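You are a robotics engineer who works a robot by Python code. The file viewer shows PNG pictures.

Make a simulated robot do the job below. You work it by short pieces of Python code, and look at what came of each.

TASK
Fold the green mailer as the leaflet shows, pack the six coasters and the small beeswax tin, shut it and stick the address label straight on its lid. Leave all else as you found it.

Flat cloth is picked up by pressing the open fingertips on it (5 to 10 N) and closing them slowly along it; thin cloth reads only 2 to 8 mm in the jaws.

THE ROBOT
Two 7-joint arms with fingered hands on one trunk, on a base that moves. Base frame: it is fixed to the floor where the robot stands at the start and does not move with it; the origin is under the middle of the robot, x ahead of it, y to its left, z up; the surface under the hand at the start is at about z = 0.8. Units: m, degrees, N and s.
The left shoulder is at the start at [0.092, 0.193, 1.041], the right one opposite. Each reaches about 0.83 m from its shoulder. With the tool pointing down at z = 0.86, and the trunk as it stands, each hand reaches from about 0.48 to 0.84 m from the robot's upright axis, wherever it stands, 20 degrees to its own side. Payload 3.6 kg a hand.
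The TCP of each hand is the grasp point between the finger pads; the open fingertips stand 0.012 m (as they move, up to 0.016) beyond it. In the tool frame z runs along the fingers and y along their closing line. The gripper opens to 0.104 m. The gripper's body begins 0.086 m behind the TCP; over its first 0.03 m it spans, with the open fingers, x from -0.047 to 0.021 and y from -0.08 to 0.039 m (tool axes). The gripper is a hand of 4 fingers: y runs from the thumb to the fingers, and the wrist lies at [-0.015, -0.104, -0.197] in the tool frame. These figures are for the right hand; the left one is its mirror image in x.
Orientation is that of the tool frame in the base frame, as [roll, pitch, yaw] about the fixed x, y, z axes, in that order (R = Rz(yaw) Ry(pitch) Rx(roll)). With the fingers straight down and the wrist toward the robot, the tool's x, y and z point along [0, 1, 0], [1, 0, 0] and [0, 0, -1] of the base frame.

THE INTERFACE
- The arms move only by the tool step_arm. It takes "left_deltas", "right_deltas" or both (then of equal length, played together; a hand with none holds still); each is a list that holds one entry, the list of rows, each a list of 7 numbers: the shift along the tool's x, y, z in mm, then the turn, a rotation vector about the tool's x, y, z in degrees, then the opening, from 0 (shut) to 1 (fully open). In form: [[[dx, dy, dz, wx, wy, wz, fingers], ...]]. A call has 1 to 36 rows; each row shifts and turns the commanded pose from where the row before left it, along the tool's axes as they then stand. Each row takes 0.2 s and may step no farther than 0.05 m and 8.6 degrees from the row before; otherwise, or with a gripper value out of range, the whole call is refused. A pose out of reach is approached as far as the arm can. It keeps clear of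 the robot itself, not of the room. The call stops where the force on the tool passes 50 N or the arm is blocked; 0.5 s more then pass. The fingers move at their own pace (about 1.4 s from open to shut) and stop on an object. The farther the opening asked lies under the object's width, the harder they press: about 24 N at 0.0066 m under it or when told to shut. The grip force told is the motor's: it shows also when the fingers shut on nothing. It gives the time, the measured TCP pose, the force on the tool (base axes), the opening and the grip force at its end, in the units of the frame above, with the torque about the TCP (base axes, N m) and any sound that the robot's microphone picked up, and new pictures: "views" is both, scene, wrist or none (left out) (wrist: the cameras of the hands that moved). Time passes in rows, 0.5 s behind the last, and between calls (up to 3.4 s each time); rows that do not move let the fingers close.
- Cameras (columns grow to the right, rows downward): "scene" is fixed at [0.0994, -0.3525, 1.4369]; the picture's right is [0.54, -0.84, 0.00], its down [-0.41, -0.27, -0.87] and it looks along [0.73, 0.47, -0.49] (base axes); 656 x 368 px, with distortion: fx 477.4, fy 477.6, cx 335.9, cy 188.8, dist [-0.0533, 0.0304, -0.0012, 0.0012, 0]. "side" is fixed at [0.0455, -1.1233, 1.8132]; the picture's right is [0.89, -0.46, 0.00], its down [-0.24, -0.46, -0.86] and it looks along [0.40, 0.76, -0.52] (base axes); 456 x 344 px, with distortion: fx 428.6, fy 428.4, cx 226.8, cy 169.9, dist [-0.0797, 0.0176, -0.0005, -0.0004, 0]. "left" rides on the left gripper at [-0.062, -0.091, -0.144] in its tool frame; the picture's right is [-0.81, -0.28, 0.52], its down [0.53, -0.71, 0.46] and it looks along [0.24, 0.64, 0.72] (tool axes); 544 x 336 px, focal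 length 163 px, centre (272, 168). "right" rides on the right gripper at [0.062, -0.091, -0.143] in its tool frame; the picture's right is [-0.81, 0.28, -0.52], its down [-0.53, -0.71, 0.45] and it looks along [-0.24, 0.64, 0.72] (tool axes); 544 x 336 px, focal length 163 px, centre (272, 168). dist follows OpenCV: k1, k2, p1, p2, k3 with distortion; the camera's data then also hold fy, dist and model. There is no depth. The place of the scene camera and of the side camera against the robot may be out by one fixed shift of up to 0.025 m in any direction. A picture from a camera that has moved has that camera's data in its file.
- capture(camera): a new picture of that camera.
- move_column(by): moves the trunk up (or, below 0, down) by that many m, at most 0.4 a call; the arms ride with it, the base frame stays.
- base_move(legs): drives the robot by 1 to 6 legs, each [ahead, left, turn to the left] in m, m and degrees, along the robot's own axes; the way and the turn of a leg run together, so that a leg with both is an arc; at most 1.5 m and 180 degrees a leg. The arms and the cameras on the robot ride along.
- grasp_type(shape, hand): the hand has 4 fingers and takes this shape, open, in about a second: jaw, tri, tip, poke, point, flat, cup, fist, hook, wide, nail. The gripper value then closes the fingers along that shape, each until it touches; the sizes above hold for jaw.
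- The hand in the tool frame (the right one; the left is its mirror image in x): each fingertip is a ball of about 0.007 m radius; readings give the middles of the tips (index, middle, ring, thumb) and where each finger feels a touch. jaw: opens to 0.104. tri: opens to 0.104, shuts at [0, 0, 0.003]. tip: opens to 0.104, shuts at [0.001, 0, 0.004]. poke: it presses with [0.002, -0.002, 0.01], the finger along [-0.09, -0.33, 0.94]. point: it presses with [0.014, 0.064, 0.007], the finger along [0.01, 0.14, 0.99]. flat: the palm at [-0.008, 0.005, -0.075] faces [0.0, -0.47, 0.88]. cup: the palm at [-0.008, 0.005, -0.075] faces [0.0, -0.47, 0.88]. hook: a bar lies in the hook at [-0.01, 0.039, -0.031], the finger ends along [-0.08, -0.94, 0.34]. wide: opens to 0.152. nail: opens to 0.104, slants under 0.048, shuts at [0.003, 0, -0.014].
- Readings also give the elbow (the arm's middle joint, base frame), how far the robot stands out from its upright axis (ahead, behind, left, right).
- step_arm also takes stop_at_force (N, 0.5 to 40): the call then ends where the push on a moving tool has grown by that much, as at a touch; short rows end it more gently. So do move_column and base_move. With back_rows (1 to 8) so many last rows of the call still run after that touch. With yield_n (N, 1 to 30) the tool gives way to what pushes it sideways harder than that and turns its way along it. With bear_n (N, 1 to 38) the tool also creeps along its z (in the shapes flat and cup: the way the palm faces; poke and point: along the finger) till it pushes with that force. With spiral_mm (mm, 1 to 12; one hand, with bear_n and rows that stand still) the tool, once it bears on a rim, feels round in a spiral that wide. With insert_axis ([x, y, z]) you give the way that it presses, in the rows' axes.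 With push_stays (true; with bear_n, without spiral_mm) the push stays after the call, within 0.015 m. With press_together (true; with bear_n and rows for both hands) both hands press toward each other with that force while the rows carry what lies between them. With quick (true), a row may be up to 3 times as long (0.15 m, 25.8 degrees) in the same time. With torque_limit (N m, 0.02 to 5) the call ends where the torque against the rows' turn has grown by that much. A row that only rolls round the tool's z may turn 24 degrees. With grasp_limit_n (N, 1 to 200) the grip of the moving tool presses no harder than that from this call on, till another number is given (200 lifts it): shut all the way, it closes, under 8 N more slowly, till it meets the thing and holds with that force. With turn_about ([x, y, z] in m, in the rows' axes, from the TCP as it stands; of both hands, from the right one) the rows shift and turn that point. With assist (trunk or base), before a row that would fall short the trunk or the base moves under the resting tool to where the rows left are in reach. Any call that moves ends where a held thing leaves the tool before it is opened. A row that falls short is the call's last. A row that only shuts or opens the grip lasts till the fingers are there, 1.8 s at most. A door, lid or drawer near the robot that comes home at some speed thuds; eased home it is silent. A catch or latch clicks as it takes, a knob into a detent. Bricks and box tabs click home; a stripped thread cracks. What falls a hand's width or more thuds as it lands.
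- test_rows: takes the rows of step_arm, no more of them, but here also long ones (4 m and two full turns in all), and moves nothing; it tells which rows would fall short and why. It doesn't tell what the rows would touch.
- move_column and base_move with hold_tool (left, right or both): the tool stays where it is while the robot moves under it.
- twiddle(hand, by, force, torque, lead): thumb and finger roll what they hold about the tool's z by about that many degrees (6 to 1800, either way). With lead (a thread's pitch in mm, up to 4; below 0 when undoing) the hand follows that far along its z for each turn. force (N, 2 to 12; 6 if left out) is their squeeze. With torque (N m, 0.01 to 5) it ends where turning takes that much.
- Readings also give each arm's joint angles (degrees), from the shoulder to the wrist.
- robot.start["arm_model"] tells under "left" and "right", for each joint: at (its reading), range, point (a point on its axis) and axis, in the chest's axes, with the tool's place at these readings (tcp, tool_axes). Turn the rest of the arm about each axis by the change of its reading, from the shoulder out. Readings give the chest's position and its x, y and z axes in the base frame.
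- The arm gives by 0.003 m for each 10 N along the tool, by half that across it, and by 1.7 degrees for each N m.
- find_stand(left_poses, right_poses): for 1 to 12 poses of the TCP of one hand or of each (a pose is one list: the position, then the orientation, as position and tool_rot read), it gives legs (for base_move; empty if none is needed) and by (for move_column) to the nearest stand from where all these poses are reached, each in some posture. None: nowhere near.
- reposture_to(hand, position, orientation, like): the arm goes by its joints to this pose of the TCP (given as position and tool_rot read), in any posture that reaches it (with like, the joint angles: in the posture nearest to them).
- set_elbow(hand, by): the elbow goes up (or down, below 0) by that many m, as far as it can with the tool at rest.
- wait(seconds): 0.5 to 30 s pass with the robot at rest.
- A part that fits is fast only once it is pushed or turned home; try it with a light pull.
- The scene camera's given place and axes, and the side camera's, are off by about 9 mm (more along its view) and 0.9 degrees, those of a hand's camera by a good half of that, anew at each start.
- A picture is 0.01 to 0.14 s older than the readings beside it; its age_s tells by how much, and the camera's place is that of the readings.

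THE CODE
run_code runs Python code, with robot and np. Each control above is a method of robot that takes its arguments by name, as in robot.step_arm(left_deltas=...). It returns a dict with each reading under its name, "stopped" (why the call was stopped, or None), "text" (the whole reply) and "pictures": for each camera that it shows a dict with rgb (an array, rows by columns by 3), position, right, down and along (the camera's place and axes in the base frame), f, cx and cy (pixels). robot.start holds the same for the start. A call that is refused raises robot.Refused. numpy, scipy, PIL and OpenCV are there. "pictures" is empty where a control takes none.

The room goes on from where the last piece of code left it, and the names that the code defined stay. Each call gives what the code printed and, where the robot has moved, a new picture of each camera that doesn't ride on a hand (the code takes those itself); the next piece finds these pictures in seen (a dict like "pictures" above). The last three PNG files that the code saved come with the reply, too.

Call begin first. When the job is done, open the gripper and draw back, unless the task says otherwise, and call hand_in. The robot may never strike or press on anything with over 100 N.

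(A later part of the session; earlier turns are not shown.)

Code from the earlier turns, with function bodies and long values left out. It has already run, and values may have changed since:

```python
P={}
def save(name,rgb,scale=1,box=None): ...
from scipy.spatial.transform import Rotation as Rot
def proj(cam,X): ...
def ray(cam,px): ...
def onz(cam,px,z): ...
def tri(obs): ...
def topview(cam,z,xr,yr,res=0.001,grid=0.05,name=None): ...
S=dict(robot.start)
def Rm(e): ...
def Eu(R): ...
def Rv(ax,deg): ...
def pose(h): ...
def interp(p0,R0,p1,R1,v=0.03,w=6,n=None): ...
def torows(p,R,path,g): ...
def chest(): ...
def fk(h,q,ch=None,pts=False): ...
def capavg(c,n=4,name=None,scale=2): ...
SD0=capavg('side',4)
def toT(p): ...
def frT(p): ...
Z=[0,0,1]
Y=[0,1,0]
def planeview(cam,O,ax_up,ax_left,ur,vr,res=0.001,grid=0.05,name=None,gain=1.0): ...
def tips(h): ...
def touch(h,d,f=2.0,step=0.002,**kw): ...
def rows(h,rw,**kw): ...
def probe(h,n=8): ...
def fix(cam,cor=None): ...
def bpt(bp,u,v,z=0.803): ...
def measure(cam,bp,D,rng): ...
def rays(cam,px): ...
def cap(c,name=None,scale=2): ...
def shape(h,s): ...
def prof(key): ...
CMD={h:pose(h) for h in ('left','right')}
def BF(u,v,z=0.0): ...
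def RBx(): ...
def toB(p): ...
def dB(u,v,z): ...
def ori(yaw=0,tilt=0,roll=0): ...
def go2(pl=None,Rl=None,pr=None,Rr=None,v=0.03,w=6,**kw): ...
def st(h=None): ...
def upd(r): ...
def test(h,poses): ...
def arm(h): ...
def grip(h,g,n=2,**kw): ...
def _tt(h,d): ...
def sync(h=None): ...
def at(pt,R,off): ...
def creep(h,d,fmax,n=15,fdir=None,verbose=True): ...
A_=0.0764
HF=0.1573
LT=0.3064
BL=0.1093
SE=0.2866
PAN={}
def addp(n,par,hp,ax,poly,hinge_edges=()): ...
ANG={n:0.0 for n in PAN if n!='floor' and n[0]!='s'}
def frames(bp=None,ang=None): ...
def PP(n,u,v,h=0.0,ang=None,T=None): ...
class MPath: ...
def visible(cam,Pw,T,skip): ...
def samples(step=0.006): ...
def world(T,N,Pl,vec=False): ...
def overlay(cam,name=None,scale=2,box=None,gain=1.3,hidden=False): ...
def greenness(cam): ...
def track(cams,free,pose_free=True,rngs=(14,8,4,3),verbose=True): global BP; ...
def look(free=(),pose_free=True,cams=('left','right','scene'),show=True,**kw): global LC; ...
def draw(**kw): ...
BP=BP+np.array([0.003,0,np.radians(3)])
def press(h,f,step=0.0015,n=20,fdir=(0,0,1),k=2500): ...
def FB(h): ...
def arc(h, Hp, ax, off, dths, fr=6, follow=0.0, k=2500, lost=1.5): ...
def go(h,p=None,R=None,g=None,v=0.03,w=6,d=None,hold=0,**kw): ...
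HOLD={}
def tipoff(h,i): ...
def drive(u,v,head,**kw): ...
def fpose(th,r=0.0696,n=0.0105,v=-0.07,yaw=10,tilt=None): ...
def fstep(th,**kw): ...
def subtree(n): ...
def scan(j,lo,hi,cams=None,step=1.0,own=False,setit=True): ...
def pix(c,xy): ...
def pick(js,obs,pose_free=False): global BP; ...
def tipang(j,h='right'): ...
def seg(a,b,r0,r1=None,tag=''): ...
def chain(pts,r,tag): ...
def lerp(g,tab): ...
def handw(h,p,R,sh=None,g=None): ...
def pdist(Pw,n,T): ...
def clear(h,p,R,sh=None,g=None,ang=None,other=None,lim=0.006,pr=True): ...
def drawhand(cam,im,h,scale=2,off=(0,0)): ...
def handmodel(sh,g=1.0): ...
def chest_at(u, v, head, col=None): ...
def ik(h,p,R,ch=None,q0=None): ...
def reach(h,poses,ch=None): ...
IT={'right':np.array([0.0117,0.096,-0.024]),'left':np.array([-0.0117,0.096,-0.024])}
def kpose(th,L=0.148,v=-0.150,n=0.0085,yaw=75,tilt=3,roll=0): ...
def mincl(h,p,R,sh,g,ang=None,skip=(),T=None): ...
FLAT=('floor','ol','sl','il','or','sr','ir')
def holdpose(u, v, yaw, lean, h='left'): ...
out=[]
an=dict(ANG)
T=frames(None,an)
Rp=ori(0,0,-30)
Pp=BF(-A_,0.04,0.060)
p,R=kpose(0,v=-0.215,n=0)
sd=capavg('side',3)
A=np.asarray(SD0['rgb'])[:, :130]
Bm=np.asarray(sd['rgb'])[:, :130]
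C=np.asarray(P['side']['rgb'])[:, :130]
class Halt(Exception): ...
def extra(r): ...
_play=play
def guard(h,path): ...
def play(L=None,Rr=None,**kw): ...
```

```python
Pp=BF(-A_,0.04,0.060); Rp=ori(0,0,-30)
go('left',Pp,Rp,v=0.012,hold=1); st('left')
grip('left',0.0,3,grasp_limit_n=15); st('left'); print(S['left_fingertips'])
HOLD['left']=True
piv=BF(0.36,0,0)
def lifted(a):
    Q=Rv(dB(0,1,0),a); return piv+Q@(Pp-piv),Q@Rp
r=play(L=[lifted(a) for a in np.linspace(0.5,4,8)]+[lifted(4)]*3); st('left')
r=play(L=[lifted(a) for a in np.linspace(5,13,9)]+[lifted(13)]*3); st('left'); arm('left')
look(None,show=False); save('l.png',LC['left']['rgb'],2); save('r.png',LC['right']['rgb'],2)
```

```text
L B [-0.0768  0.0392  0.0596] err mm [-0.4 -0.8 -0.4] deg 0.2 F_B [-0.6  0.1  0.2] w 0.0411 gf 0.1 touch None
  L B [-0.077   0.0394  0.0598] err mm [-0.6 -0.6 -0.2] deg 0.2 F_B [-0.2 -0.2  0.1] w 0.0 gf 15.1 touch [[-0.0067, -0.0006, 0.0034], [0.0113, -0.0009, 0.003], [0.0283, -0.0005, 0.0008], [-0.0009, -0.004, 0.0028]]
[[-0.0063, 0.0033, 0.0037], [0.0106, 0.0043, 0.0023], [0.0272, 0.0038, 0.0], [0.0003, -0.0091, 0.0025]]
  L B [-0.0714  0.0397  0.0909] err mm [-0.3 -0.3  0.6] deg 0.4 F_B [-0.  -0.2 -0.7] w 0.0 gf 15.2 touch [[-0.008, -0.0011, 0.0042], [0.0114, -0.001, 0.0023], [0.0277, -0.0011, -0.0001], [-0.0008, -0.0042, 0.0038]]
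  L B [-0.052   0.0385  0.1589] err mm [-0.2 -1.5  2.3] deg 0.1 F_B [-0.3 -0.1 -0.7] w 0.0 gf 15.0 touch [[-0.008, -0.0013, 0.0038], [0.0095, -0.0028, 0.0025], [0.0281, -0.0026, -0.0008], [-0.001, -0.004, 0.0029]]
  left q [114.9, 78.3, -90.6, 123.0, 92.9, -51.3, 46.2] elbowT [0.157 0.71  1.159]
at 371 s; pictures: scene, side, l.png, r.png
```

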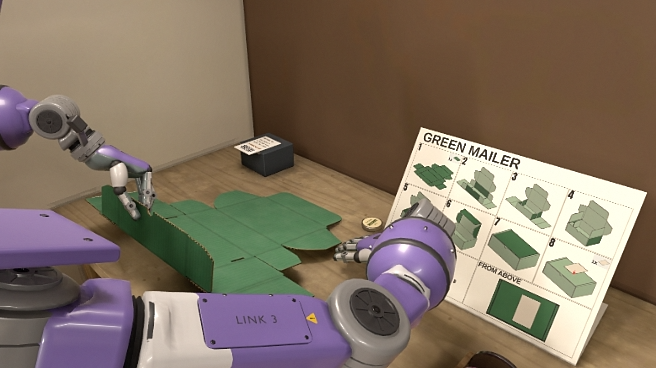

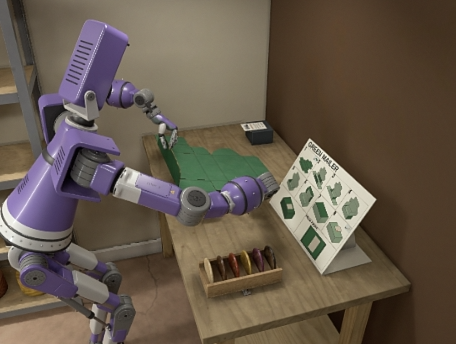

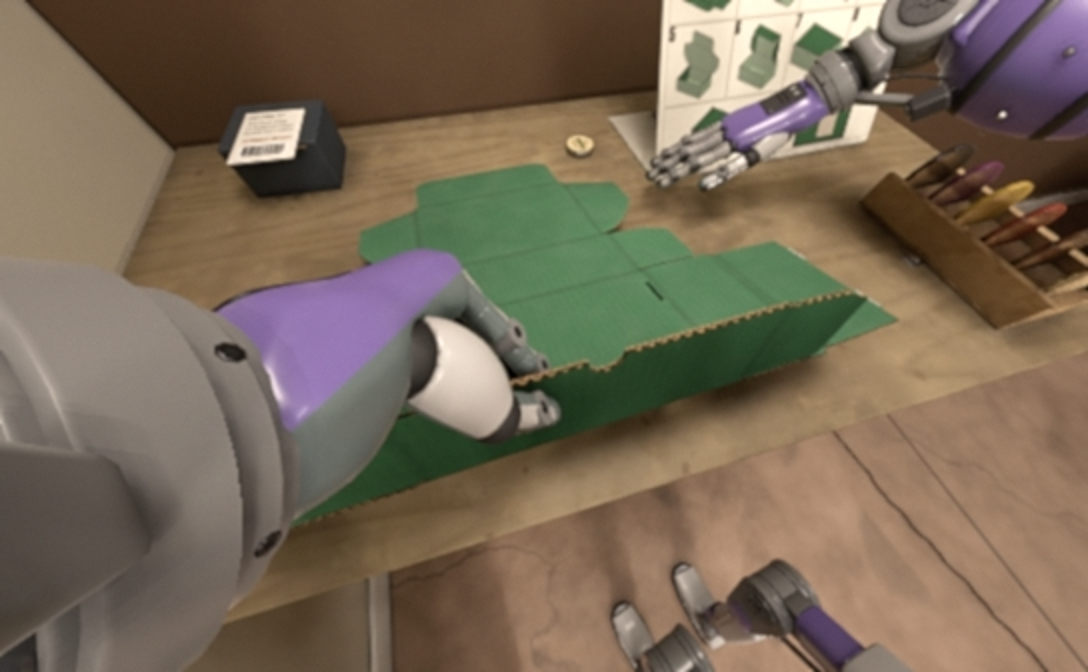

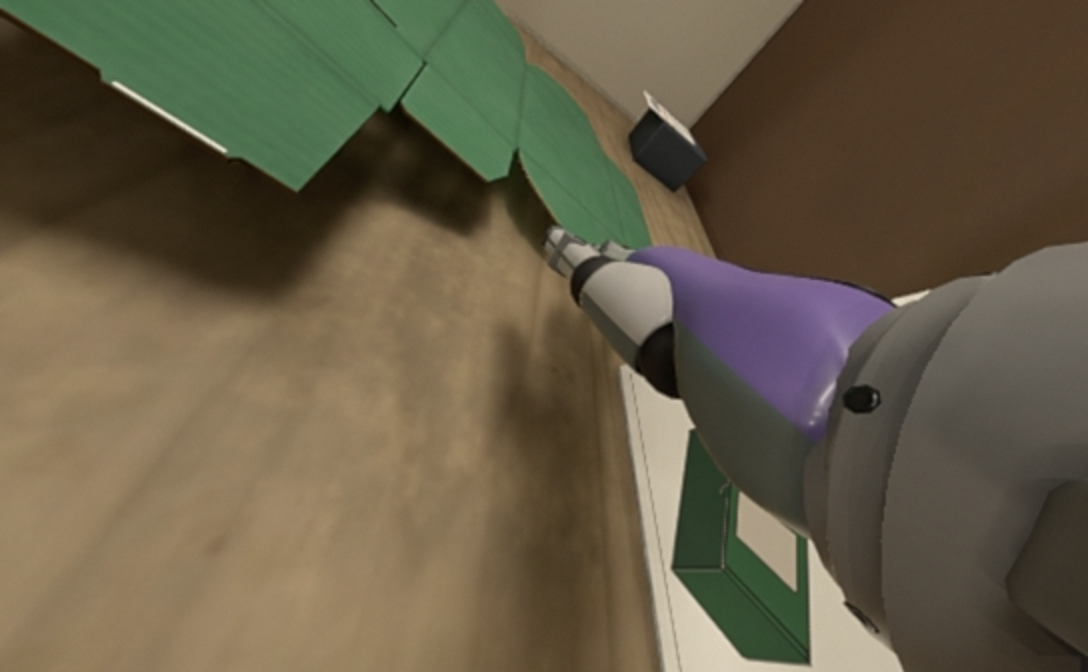

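```python
def T3(*obs):
    X_,e=tri([(LC[c],pix(c,xy)) for c,xy in obs]); return toB(X_),e
print('notch',T3(('left',(608,232)),('right',(519,152))))
print('ear corner',T3(('left',(692,254)),('right',(497,181))))
print('inner corner',T3(('left',(776,241)),('right',(297,190))))
save('s.png',LC['scene']['rgb'],8,(270,190,400,280)); save('l.png',LC['left']['rgb'],8,(260,60,390,150))
print(toB(tips('right')))
```

```text
notch (array([ 0.1639, -0.1124,  0.0441]), [0.2, 0.3])
ear corner (array([ 0.1292, -0.2007,  0.0468]), [9.4, 19.61])
inner corner (array([ 0.0814, -0.2842,  0.0642]), [0.14, 0.66])
[[ 0.224  -0.2151  0.0524]
 [ 0.2489 -0.2108  0.0476]
 [ 0.2683 -0.2251  0.0516]
 [ 0.1857 -0.2476  0.0719]]
at 371 s; pictures: s.png, l.png
```

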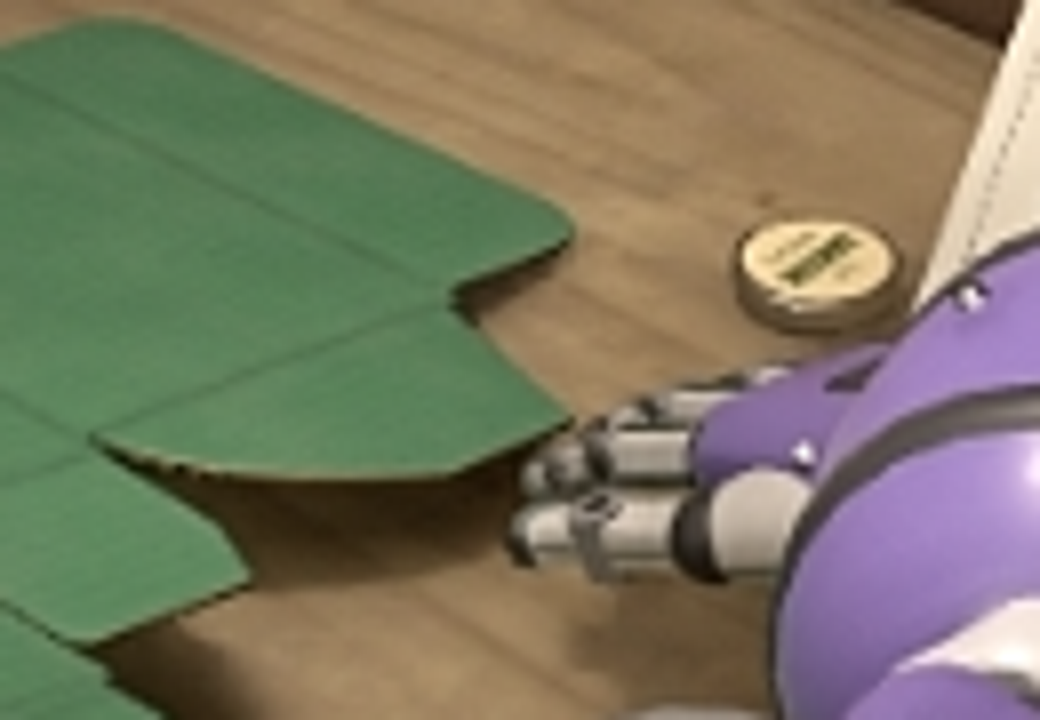

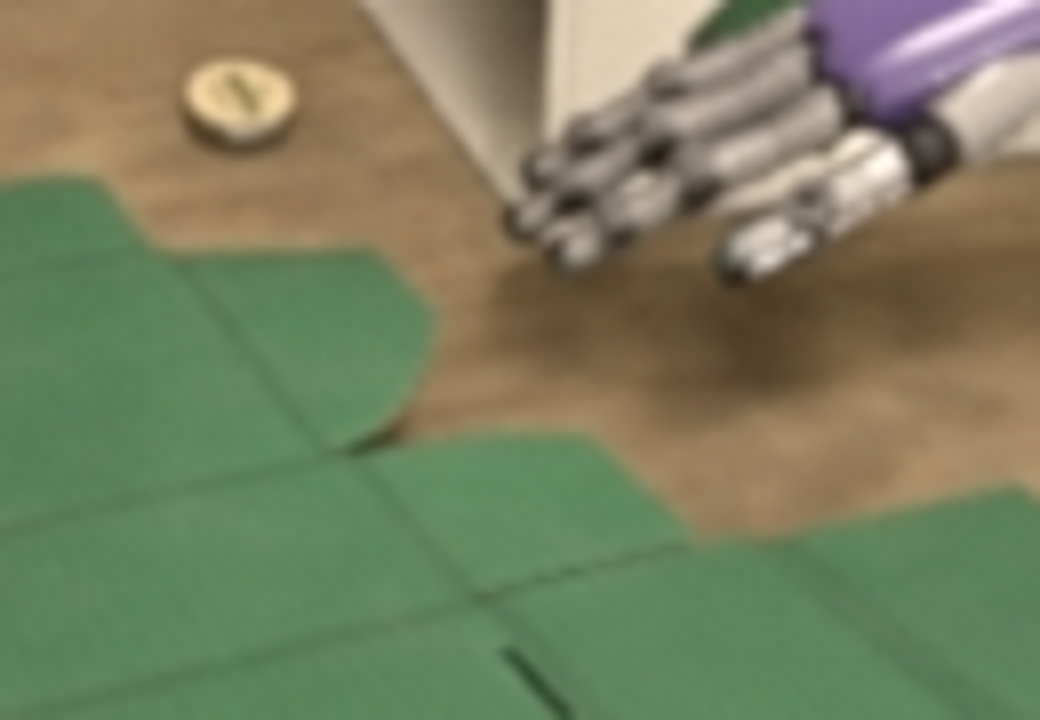

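```python
R=ori(75,5)
go('right',at(BF(0.2245,-0.21,0.0135),R,IT['right']),R,v=0.01,hold=2); st('right'); print(toB(tips('right')))
go('right',at(BF(0.2245,-0.165,0.0135),R,IT['right']),R,v=0.006,hold=2); st('right')
go('right',at(BF(0.2245,-0.135,0.0135),R,IT['right']),R,v=0.005,hold=2); st('right')
r=play(L=[lifted(a) for a in np.linspace(12,1,12)]+[lifted(1)]*3); st()
look(None,show=False); save('l.png',LC['left']['rgb'],2); save('r.png',LC['right']['rgb'],2)
```

```text
R B [ 0.2114 -0.3043 -0.019 ] err mm [-0.2 -1.  -0.2] deg 0.3 F_B [-0.7  0.3  0. ] w 0.0 gf 0.0 touch None
[[ 0.2236 -0.2108  0.0143]
 [ 0.2485 -0.2064  0.0097]
 [ 0.2679 -0.2208  0.0133]
 [ 0.1852 -0.244   0.0325]]
  R B [ 0.2115 -0.259  -0.0196] err mm [-0.  -0.6 -0.8] deg 0.3 F_B [ 0.4  0.4 -0. ] w 0.0 gf 0.1 touch None
  R B [ 0.2113 -0.2284 -0.0183] err mm [-0.3 -0.   0.5] deg 0.4 F_B [-0.2  0.   0.1] w 0.0 gf 0.1 touch [None, [-0.0116, 0.1032, -0.0099], None, None]
  L B [-0.0751  0.0407  0.0683] err mm [0.1 0.7 0.7] deg 0.2 F_B [ 0.2  0.4 -0.2] w 0.0 gf 15.3 touch [[-0.0052, 0.0004, 0.0045], [0.0099, -0.0019, 0.0027], [0.0266, -0.0033, 0.0], [0.0013, -0.0037, 0.0018]]
  R B [ 0.2125 -0.2296 -0.0194] err mm [ 0.9 -1.2 -0.6] deg 0.4 F_B [-0.2 -0.1 -0.4] w 0.0 gf 0.0 touch [None, [-0.0111, 0.097, -0.0395], None, None]
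at 380 s; pictures: scene, side, l.png, r.png
```

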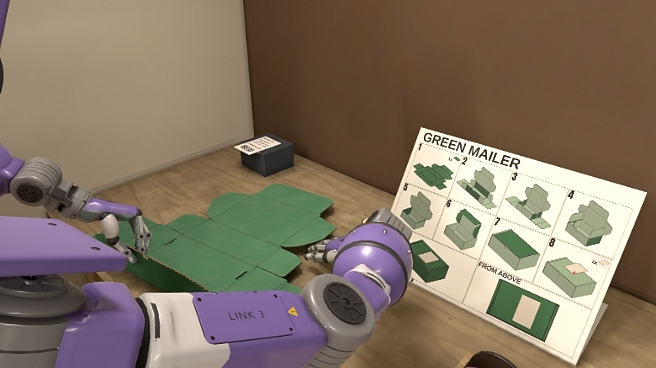

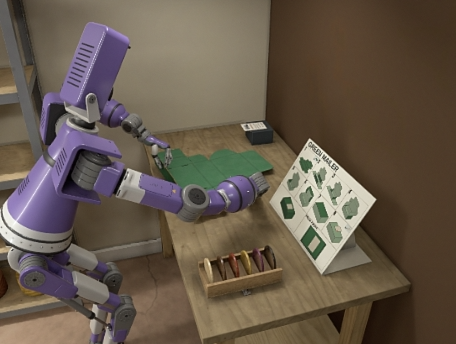

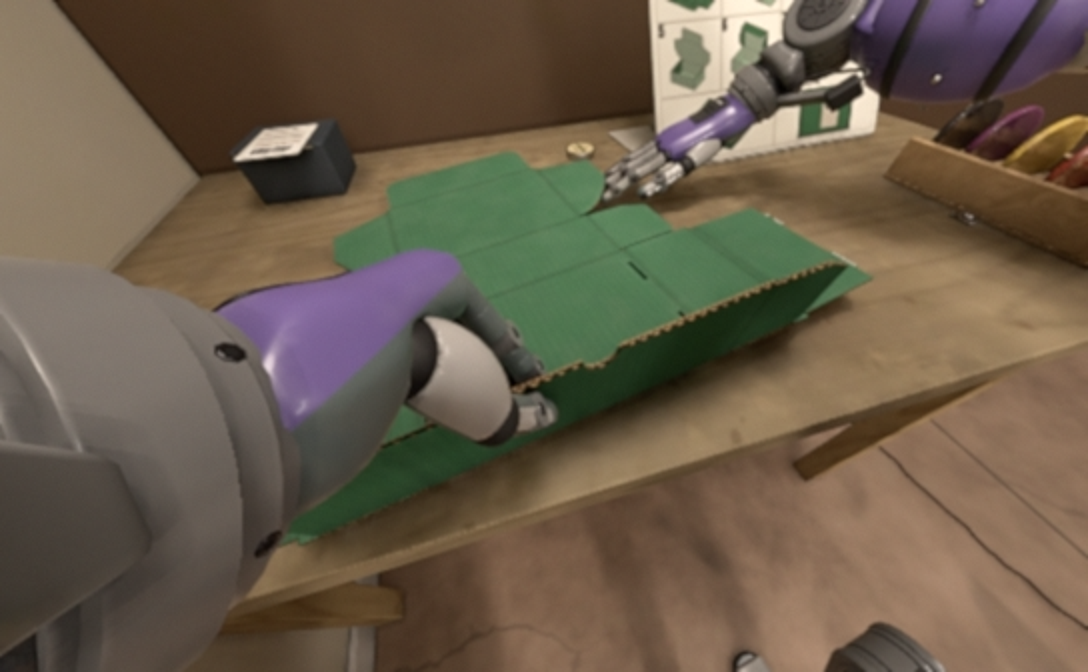

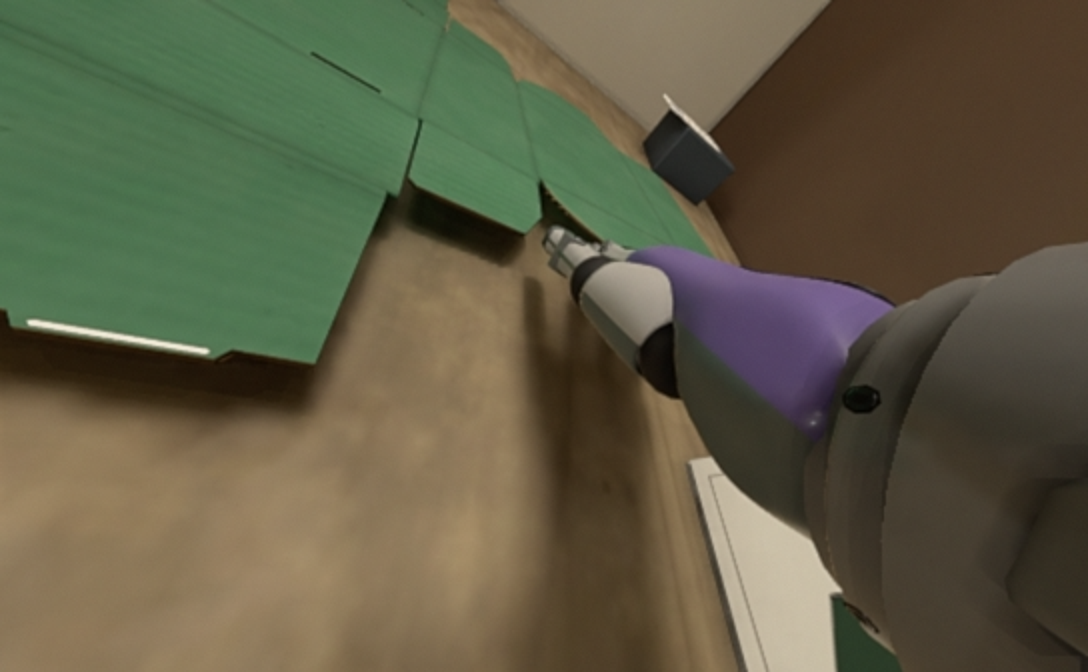

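```python
go('left',Pp+[0,0,0.0005],ori(0,-2,-30),v=0.003,hold=2); st('left')
HOLD['left']=False
grip('left',0.4,3,grasp_limit_n=200); go('left',d=[0,0,0.07],v=0.012)
ph,Rh=holdpose(-0.002,0.005,-75,0)
for k in (80,90,95,100): print(k); clear('left',ph,Rh,'jaw',0.9,ang={'K':k,'lid':5})
go('left',ph+[0,0,0.115],Rh,g=0.9); arm('left')
ANG['K']=3; look([],rngs=(8,4,3))
```

```text
L B [-0.0762  0.0401  0.0613] err mm [0.2 0.1 0.8] deg 0.4 F_B [ 0.1  0.2 -0.4] w 0.0 gf 15.3 touch [[-0.0041, 0.0003, 0.0051], [0.0093, -0.0013, 0.0013], [0.0263, -0.004, 0.0002], [0.0008, -0.0045, 0.0019]]
80
    middle/floor:-1 thumb/floor:0 middle_tip/floor:0 index/floor:0 index_tip/floor:1 middle/table:1 thumb_tip/floor:2 middle_tip/table:2 index/table:2 ring/floor:3 thumb/table:3 index_tip/table:3 ring_tip/floor:4 thumb_tip/table:4 ring/table:5
90
    middle/floor:-1 thumb/floor:0 middle_tip/floor:0 index/floor:0 index_tip/floor:1 middle/table:1 thumb_tip/floor:2 middle_tip/table:2 index/table:2 ring/floor:3 thumb/table:3 index_tip/table:3 ring_tip/floor:4 thumb_tip/table:4 ring/table:5
95
    middle/floor:-1 thumb/floor:0 middle_tip/floor:0 index/floor:0 index_tip/floor:1 middle/table:1 thumb_tip/floor:2 middle_tip/table:2 index/table:2 ring/floor:3 thumb/table:3 index_tip/table:3 ring_tip/floor:4 thumb_tip/table:4 ring/table:5
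100
    wrist/lid:-13 wrist/dl:-13 wrist/tuck:-12 middle/floor:-1 thumb/floor:0 middle_tip/floor:0 index/floor:0 index_tip/floor:1 middle/table:1 thumb_tip/floor:2 middle_tip/table:2 index/table:2 ring/floor:3 thumb/table:3 index_tip/table:3 ring_tip/floor:4 thumb_tip/table:4 ring/table:5
  left q [113.6, 57.9, -87.7, 104.4, 111.8, -60.2, -45.0] elbowT [0.264 0.678 1.137]
BP [0.5966 0.3375] yaw -8.13 sd [0.7 1.2 0.3] {} n [35, 46, 101] med 1.21
at 388 s; pictures: scene, side, l.png, r.png, s.png
```

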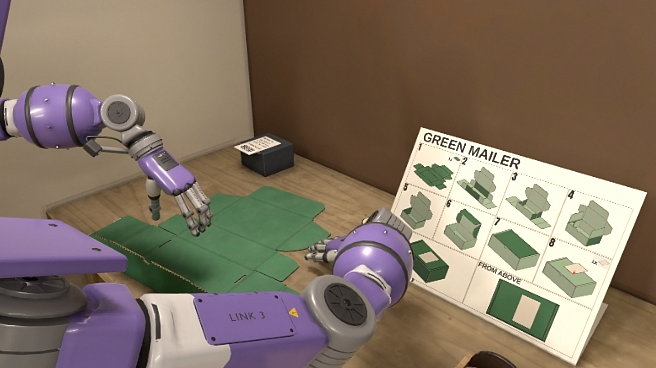

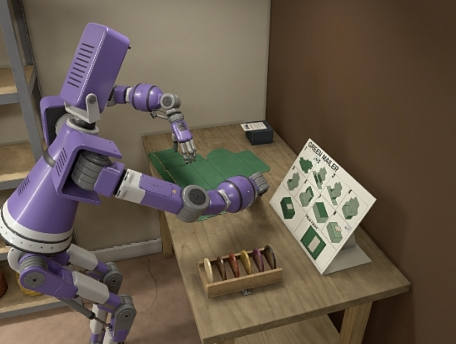

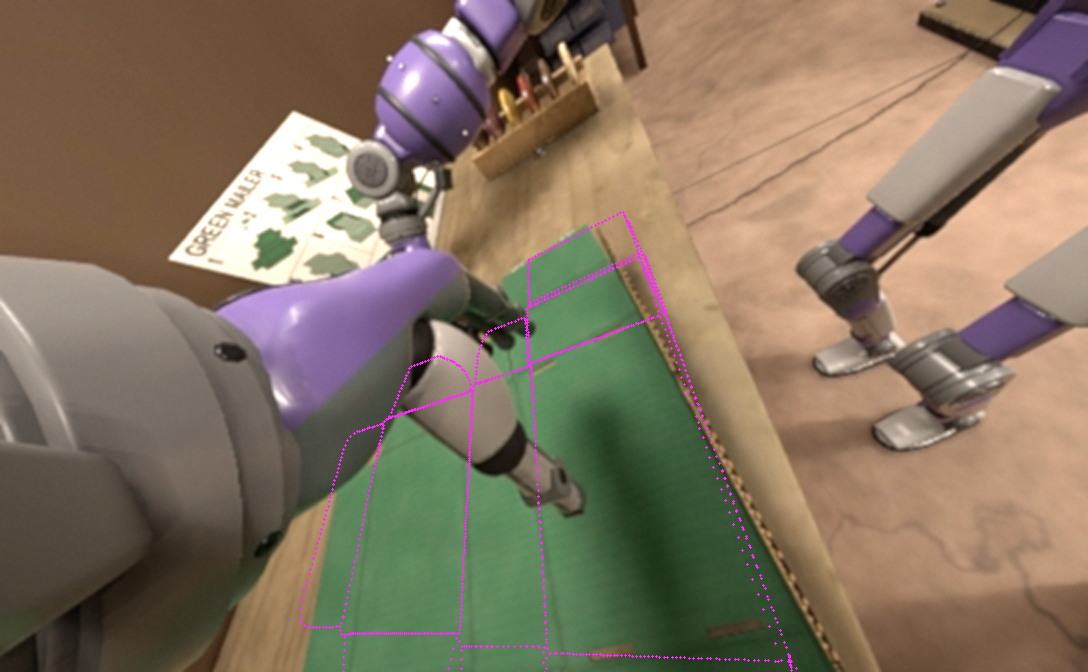

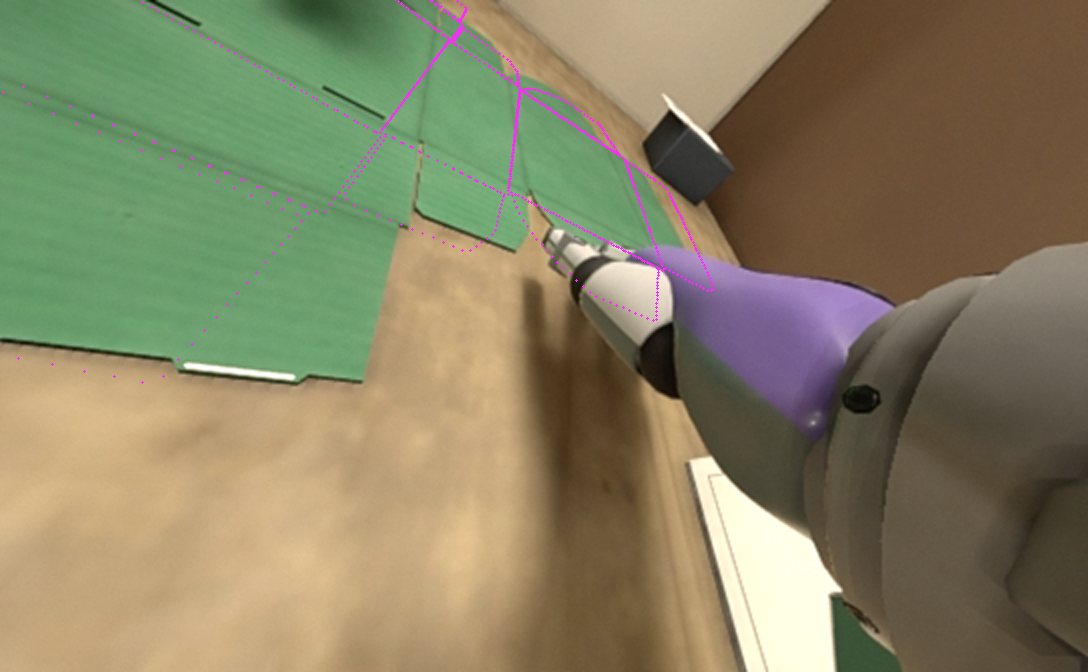

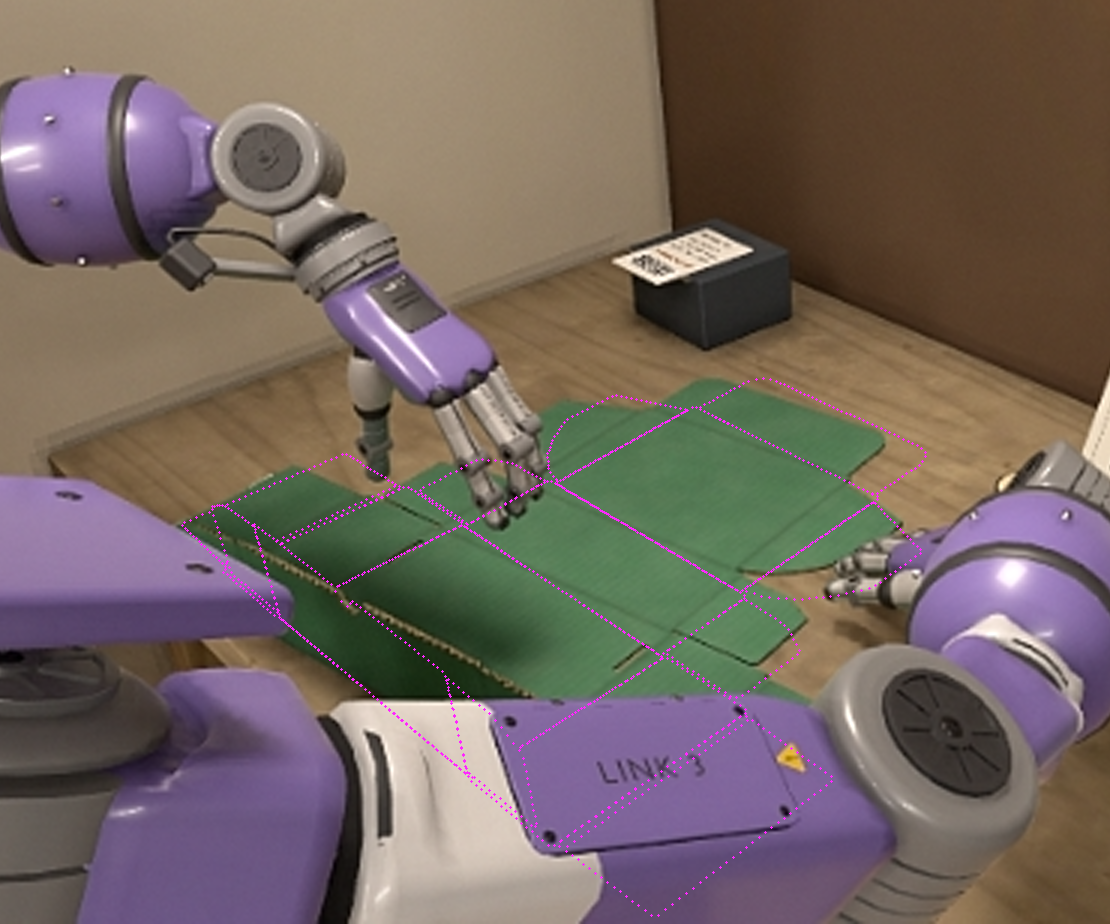

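```python
ANG['K']=0
pick([],[('scene',(850,480),'lid',LT,-BL),('scene',(740,570),'lid',HF,-BL),('scene',(292,467),'il',0.0707,SE),('scene',(758,665),'eKr',0.081,-0.188),('right',(364,380),'ir',0.0707,-SE)],True)
track(list(LC.values()),['K','dr'],rngs=(6,4,3)); draw(); print(toT(BF(0,0))); print(toB(tips('right'))); upd(robot.wait(seconds=0.5)); st()
```

```text
{} res [ 0.   0.  -2.   0.5  1.4  0.4 -1.3  0.3  0.4  0.6]
BP [0.6004 0.337 ] yaw 0.68 sd [0.1 0.2 0.1] {'K': '-0.0~0.1', 'dr': '1.4~1.1'} n [258, 139, 219] med 0.29
[0.5328 0.4361 0.8   ]
[[ 0.1893 -0.1879  0.0141]
 [ 0.2143 -0.1882  0.01  ]
 [ 0.2296 -0.206   0.0124]
 [ 0.1457 -0.2138  0.0323]]
  L B [-0.0094 -0.0089  0.1291] err mm [-0.6 -0.1  0.6] deg 0.5 F_B [ 0.  -0.3  0. ] w 0.0929 gf 0.0 touch None
  R B [ 0.1607 -0.2778 -0.0192] err mm [ 0.7 -1.5 -0.4] deg 0.3 F_B [0.2 0.1 0.1] w 0.0 gf 0.0 touch None
at 389 s; pictures: scene, side, l.png, r.png, s.png
```

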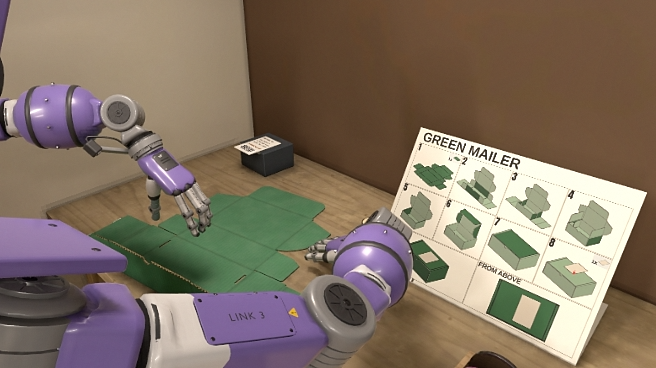

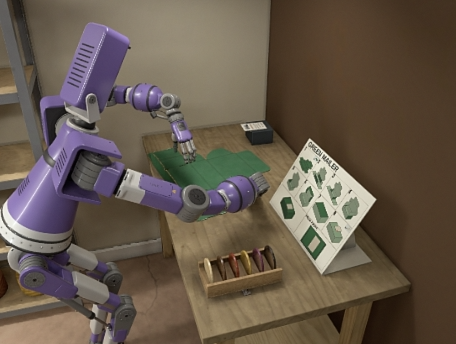

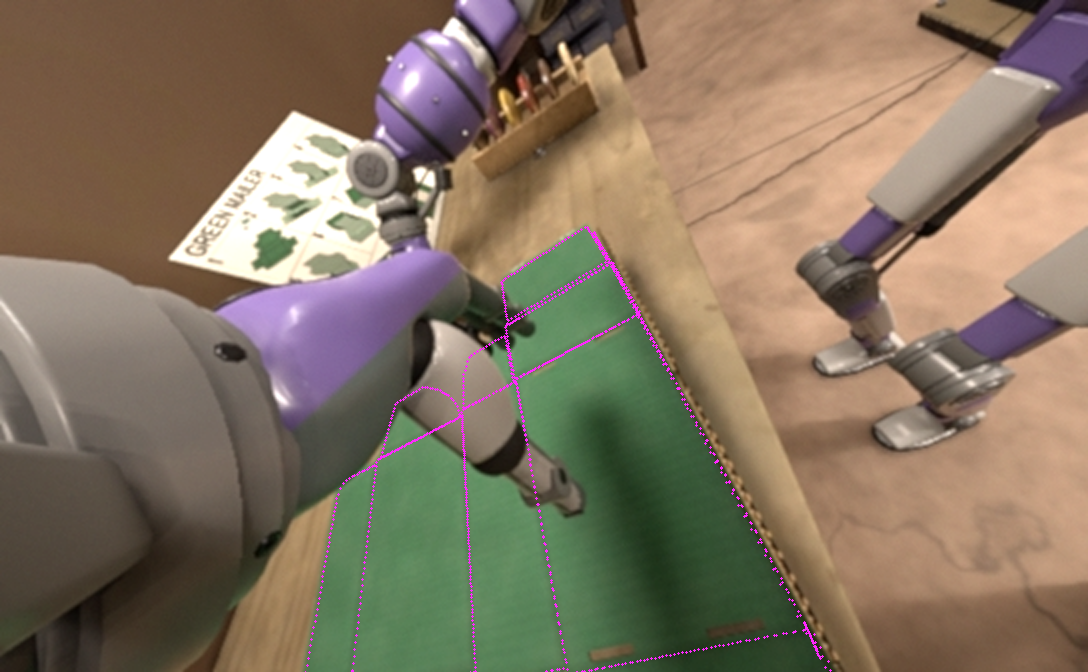

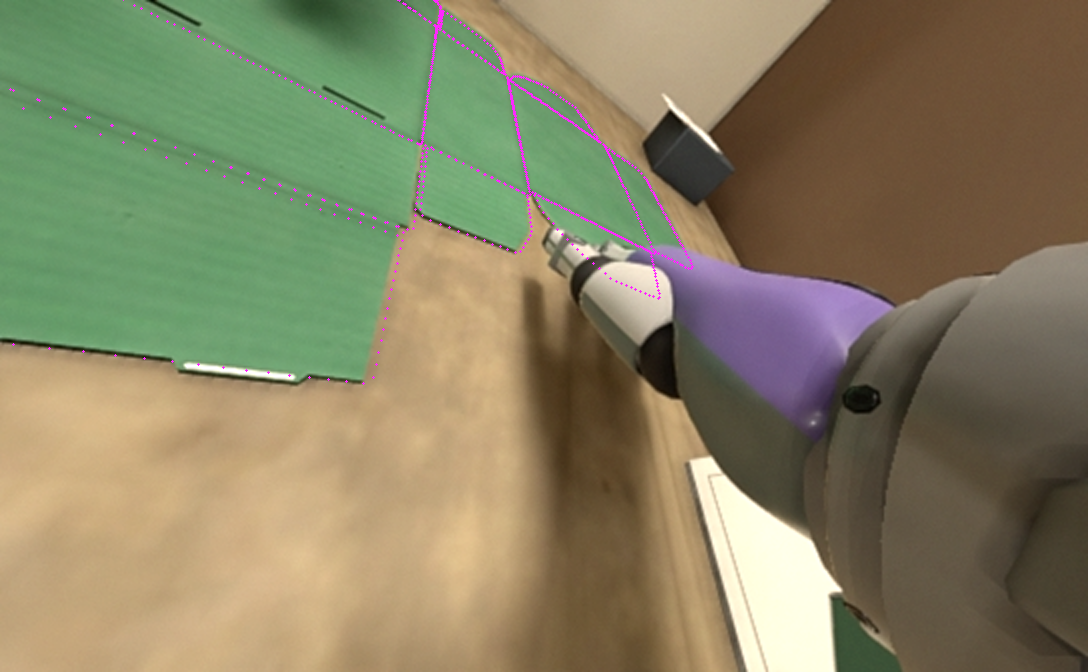

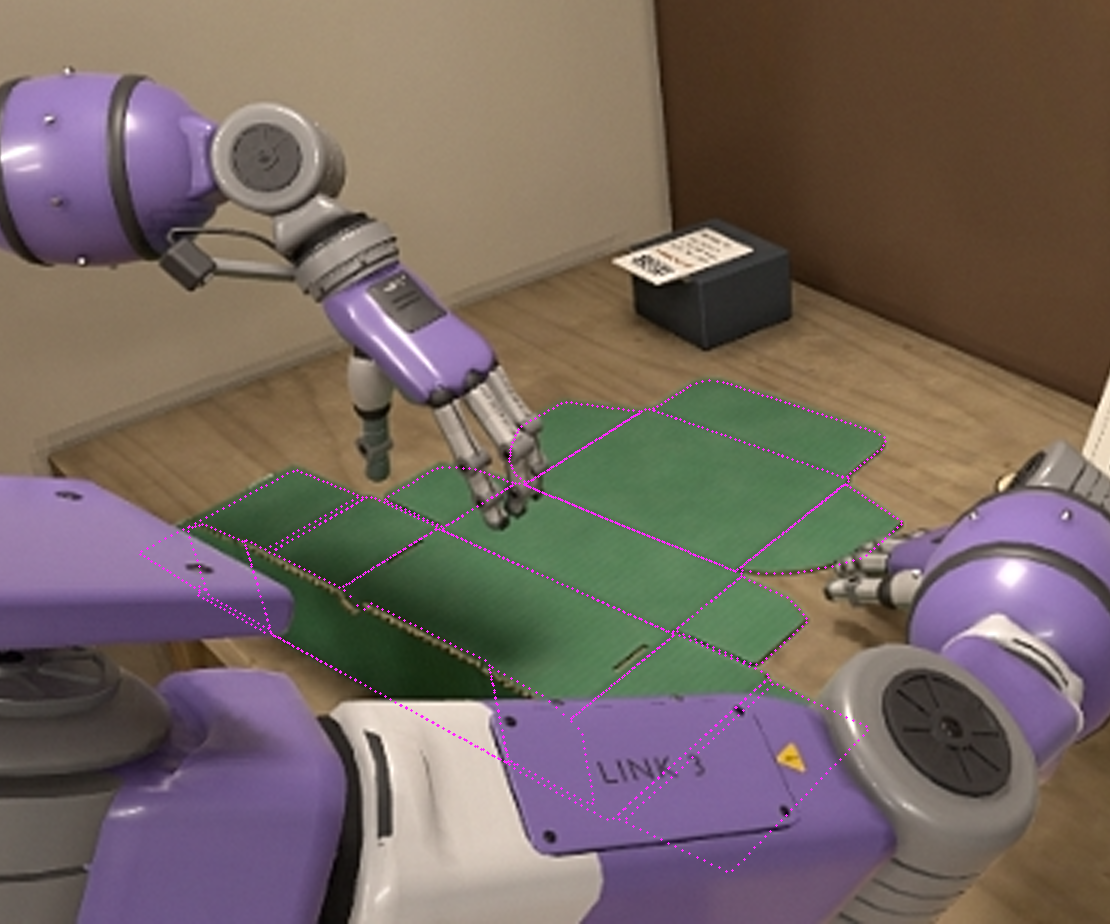

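```python
ANG['K']=0;ANG['dr']=0
R=ori(72,22)
p=at(BF(0.2245,-0.225,0.0135),R,IT['right'])
clear('right',p,R,'flat',lim=0.012); reach('right',[(p,R),(p+dB(0,0.12,0),R)])
go('right',d=dB(0,-0.035,0.02),v=0.01)
go('right',p+[0,0,0.02],R,v=0.015,w=4); arm('right')
Pp=BF(-A_,0.035,0.060); Rp=ori(0,0,-22)
reach('left',[(Pp,Rp)])
go('left',Pp+[0,0,0.07],Rp,g=0.4); arm('left')
go('left',Pp,Rp,v=0.012,hold=1)
grip('left',0.0,3,grasp_limit_n=20); st('left'); HOLD['left']=True
piv=BF(0.36,0,0)
r=play(L=[lifted(a) for a in np.linspace(0.5,4,8)]+[lifted(a) for a in np.linspace(5,16,12)]+[lifted(16)]*3); st('left')
go('right',p,R,v=0.005,hold=2); st('right'); print(toB(tips('right')))
look(None,show=False); save('l.png',LC['left']['rgb'],2); save('r.png',LC['right']['rgb'],2)
```

```text
middle/table:6 ring/table:6 middle_tip/table:6 index/table:6 ring_tip/table:7 index_tip/table:7 thumb/table:12
    r [  92.   16.  -64.   15.  130.  -57. -103.] err 24.9 elbT [0.47 0.01 1.02] wrT [0.74 0.02 0.91]
    r [ 92.   6. -70.  15. 133. -49. -98.] err 19.7 elbT [0.47 0.07 1.02] wrT [0.73 0.13 0.91]
  extra: {'right hand out of reach, approached as far as the arm can': 'row 3 (row 3: the arm is stretched; short by 0.009 m and 3.0 degrees)'}
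  right q [96.1, 15.0, -54.2, 14.2, 108.3, -67.4, -89.8] elbowT [0.483 0.014 1.048]
    l [ 96.  82. -94. 138.  34. -42.  85.] err 0.0 elbT [0.13 0.71 1.12] wrT [0.33 0.52 1.04]
  left q [105.2, 85.6, -87.1, 142.8, 52.4, -50.1, 77.5] elbowT [0.116 0.712 1.142]
  L B [-0.0766  0.035   0.0598] err mm [-0.2  0.  -0.2] deg 0.4 F_B [ 0.3 -0.  -0. ] w 0.0002 gf 20.4 touch [[-0.0063, -0.0027, 0.0042], [0.0109, -0.0024, 0.0035], [0.0283, -0.0028, 0.0012], [0.0006, -0.005, 0.0028]]
  L B [-0.0441  0.0358  0.1791] err mm [-1.2  0.8  1.1] deg 0.3 F_B [-0.2 -0.  -0.8] w 0.0002 gf 19.9 touch [[-0.0065, -0.0011, 0.0043], [0.0112, -0.0031, 0.0026], [0.0267, -0.0049, -0.0007], [-0.0003, -0.0046, 0.0029]]
  extra: {'right hand out of reach, approached as far as the arm can': 'row 3 (row 3: the arm is stretched; short by 0.006 m and 0.0 degrees)'}
  R B [ 0.1807 -0.3096 -0.0205] err mm [-30.2  -4.8  24.2] deg 10.1 F_B [0.  0.6 0.8] w 0.0 gf 0.0 touch None
[[ 0.2026 -0.2235  0.0255]
 [ 0.2277 -0.2221  0.0228]
 [ 0.2438 -0.2393  0.0239]
 [ 0.1595 -0.2535  0.0377]]
at 404 s; pictures: scene, side, l.png, r.png
```

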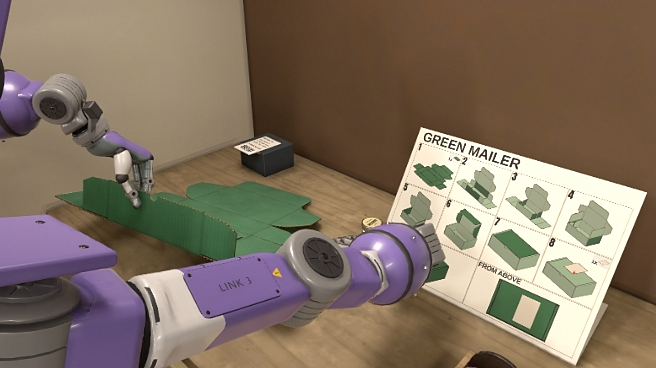

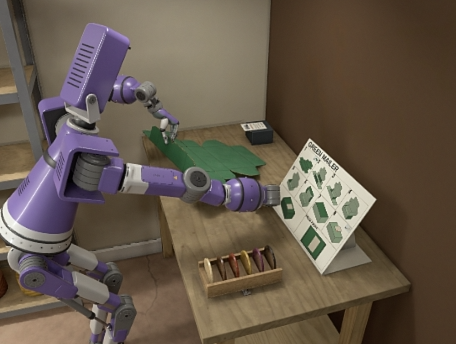

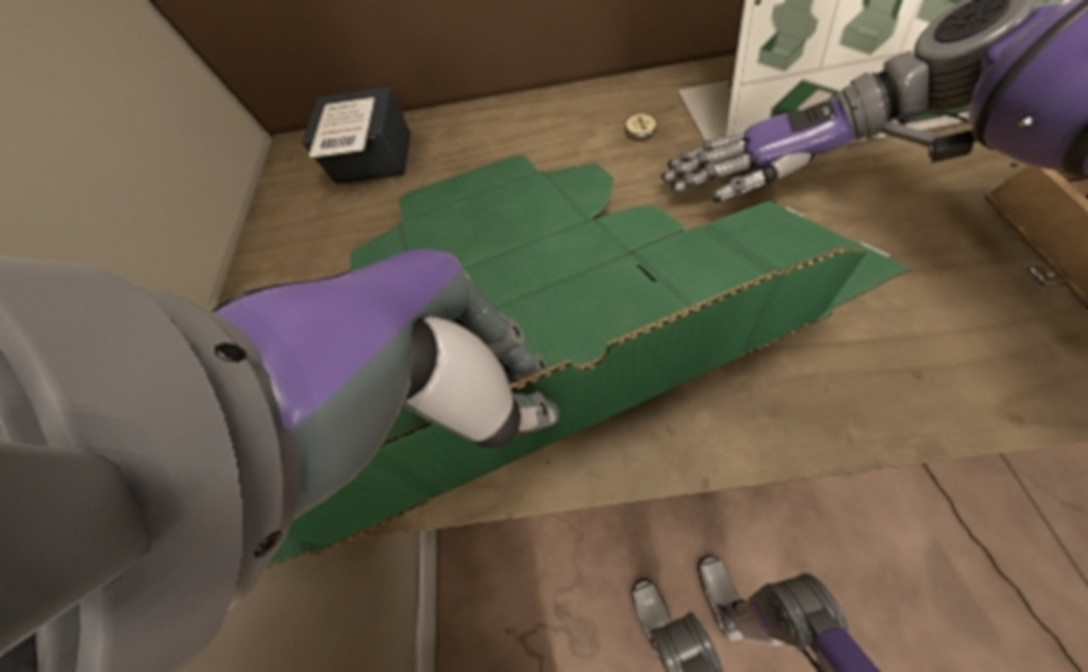

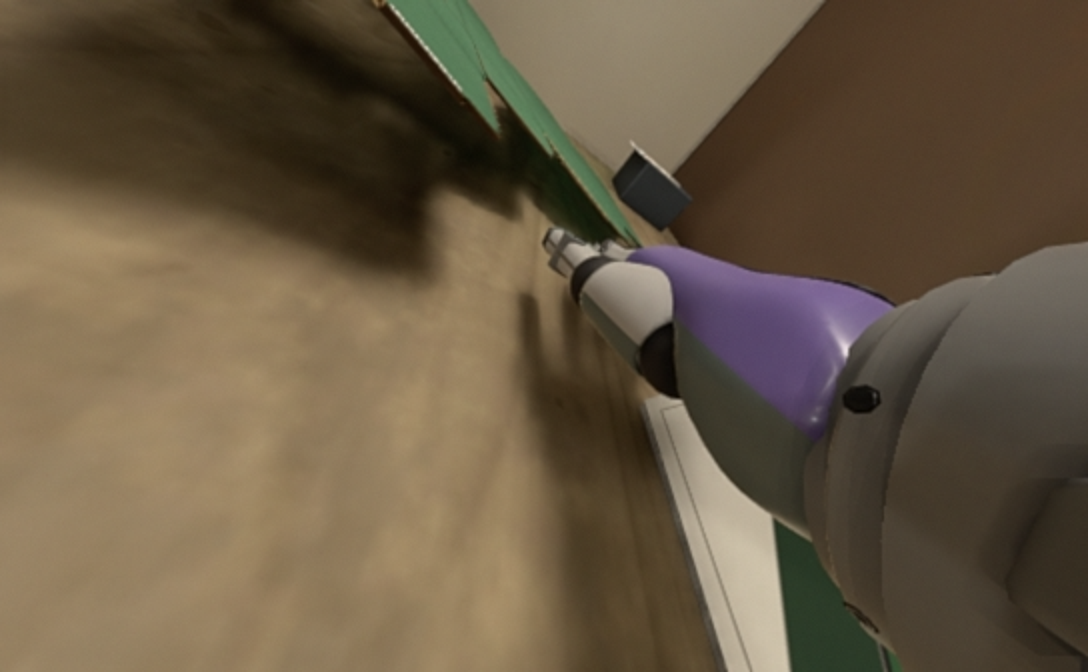

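```python
sync('right'); st('right')
go('right',pose('right')[0]+frT([-0.04,-0.06,0.03]),ori(55,18),v=0.015,w=3); arm('right'); st('right')
p0,R0=CMD['left']; c0=Pp.copy(); dyaw=-10.0
r=play(L=[(c0+Rv(Z,a)@(p0-c0),Rv(Z,a)@R0) for a in list(np.linspace(-1,dyaw,10))+[dyaw]*3]); st('left')
cB=np.array([BP[0],BP[1],c0[2]]); BP[:2]=(c0+Rv(Z,dyaw)@(cB-c0))[:2]; BP[2]+=np.radians(dyaw)
Pp=BF(-A_,0.035,0.060); Rp=ori(0,0,-22); piv=BF(0.36,0,0); print(lifted(16)[0]-CMD['left'][0])
for yaw in (62,68,74):
  for u in (0.23,0.24):
    R=ori(yaw,21); p=at(BF(u,-0.125,0.0135),R,IT['right']); print(yaw,u)
    clear('right',p,R,'flat',ang={'K':10},lim=0.004); reach('right',[(p,R)])
look(None,show=False); save('l.png',LC['left']['rgb'],2); save('r.png',LC['right']['rgb'],2); save('s.png',LC['scene']['rgb'],3,(30,60,400,368))
```

```text
R B [ 0.1807 -0.3096 -0.0205] err mm [-0.1 -0.2 -0.5] deg 0.2 F_B [0.  0.6 0.8] w 0.0 gf 0.0 touch None
  right q [77.1, 45.2, -52.8, 69.2, 107.9, -46.7, -61.0] elbowT [ 0.411 -0.149  1.007]
  R B [ 0.1306 -0.3624  0.0091] err mm [ 0.4 -1.3 -0.4] deg 0.2 F_B [-0.2 -0.2 -0.6] w 0.0 gf 0.1 touch None
  L B [-0.0437  0.0302  0.1786] err mm [-0.2  1.1  0.6] deg 0.3 F_B [ 0.1 -0.1 -0.8] w 0.0002 gf 19.4 touch [[-0.008, -0.0005, 0.0044], [0.0111, -0.0022, 0.0028], [0.0273, -0.0029, -0.0006], [-0.0003, -0.0046, 0.0029]]
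[-0. -0.  0.]
62 0.23
    thumb/dr:-8 middle/dr:-8 index/dr:-8 thumb_tip/dr:-7 ring/dr:-2
    r [ 86.  33. -78.  62. 121. -25. -63.] err 0.0 elbT [ 0.44 -0.08  1.01] wrT [0.67 0.07 0.9 ]
62 0.24
    thumb/dr:-8 middle/dr:-8 index/dr:-8 thumb_tip/dr:-7 ring/dr:-1
    r [ 87.  31. -78.  58. 125. -26. -67.] err 0.0 elbT [ 0.45 -0.07  1.01] wrT [0.68 0.07 0.9 ]
68 0.23
    thumb/dr:-8 middle/dr:-8 index/dr:-8 thumb_tip/dr:-7 ring/dr:-2
    r [ 91.  30. -86.  52. 142. -32. -82.] err 0.0 elbT [ 0.46 -0.06  1.02] wrT [0.69 0.06 0.9 ]
68 0.24
    thumb/dr:-8 middle/dr:-8 index/dr:-8 thumb_tip/dr:-7 ring/dr:-1
    r [ 92.  27. -87.  46. 145. -35. -85.] err 0.0 elbT [ 0.46 -0.05  1.02] wrT [0.7  0.06 0.9 ]
74 0.23
    thumb/dr:-8 middle/dr:-8 index/dr:-8 thumb_tip/dr:-7 ring/dr:-2
    r [ 92.  23. -84.  36. 146. -45. -92.] err 0.0 elbT [ 0.47 -0.03  1.02] wrT [0.72 0.05 0.9 ]
74 0.24
    thumb/dr:-8 index/dr:-8 middle/dr:-7 thumb_tip/dr:-6 ring/dr:0
    r [ 93.  19. -84.  26. 147. -50. -95.] err 0.0 elbT [ 0.47 -0.    1.02] wrT [0.73 0.05 0.9 ]
at 409 s; pictures: scene, side, l.png, r.png, s.png
```

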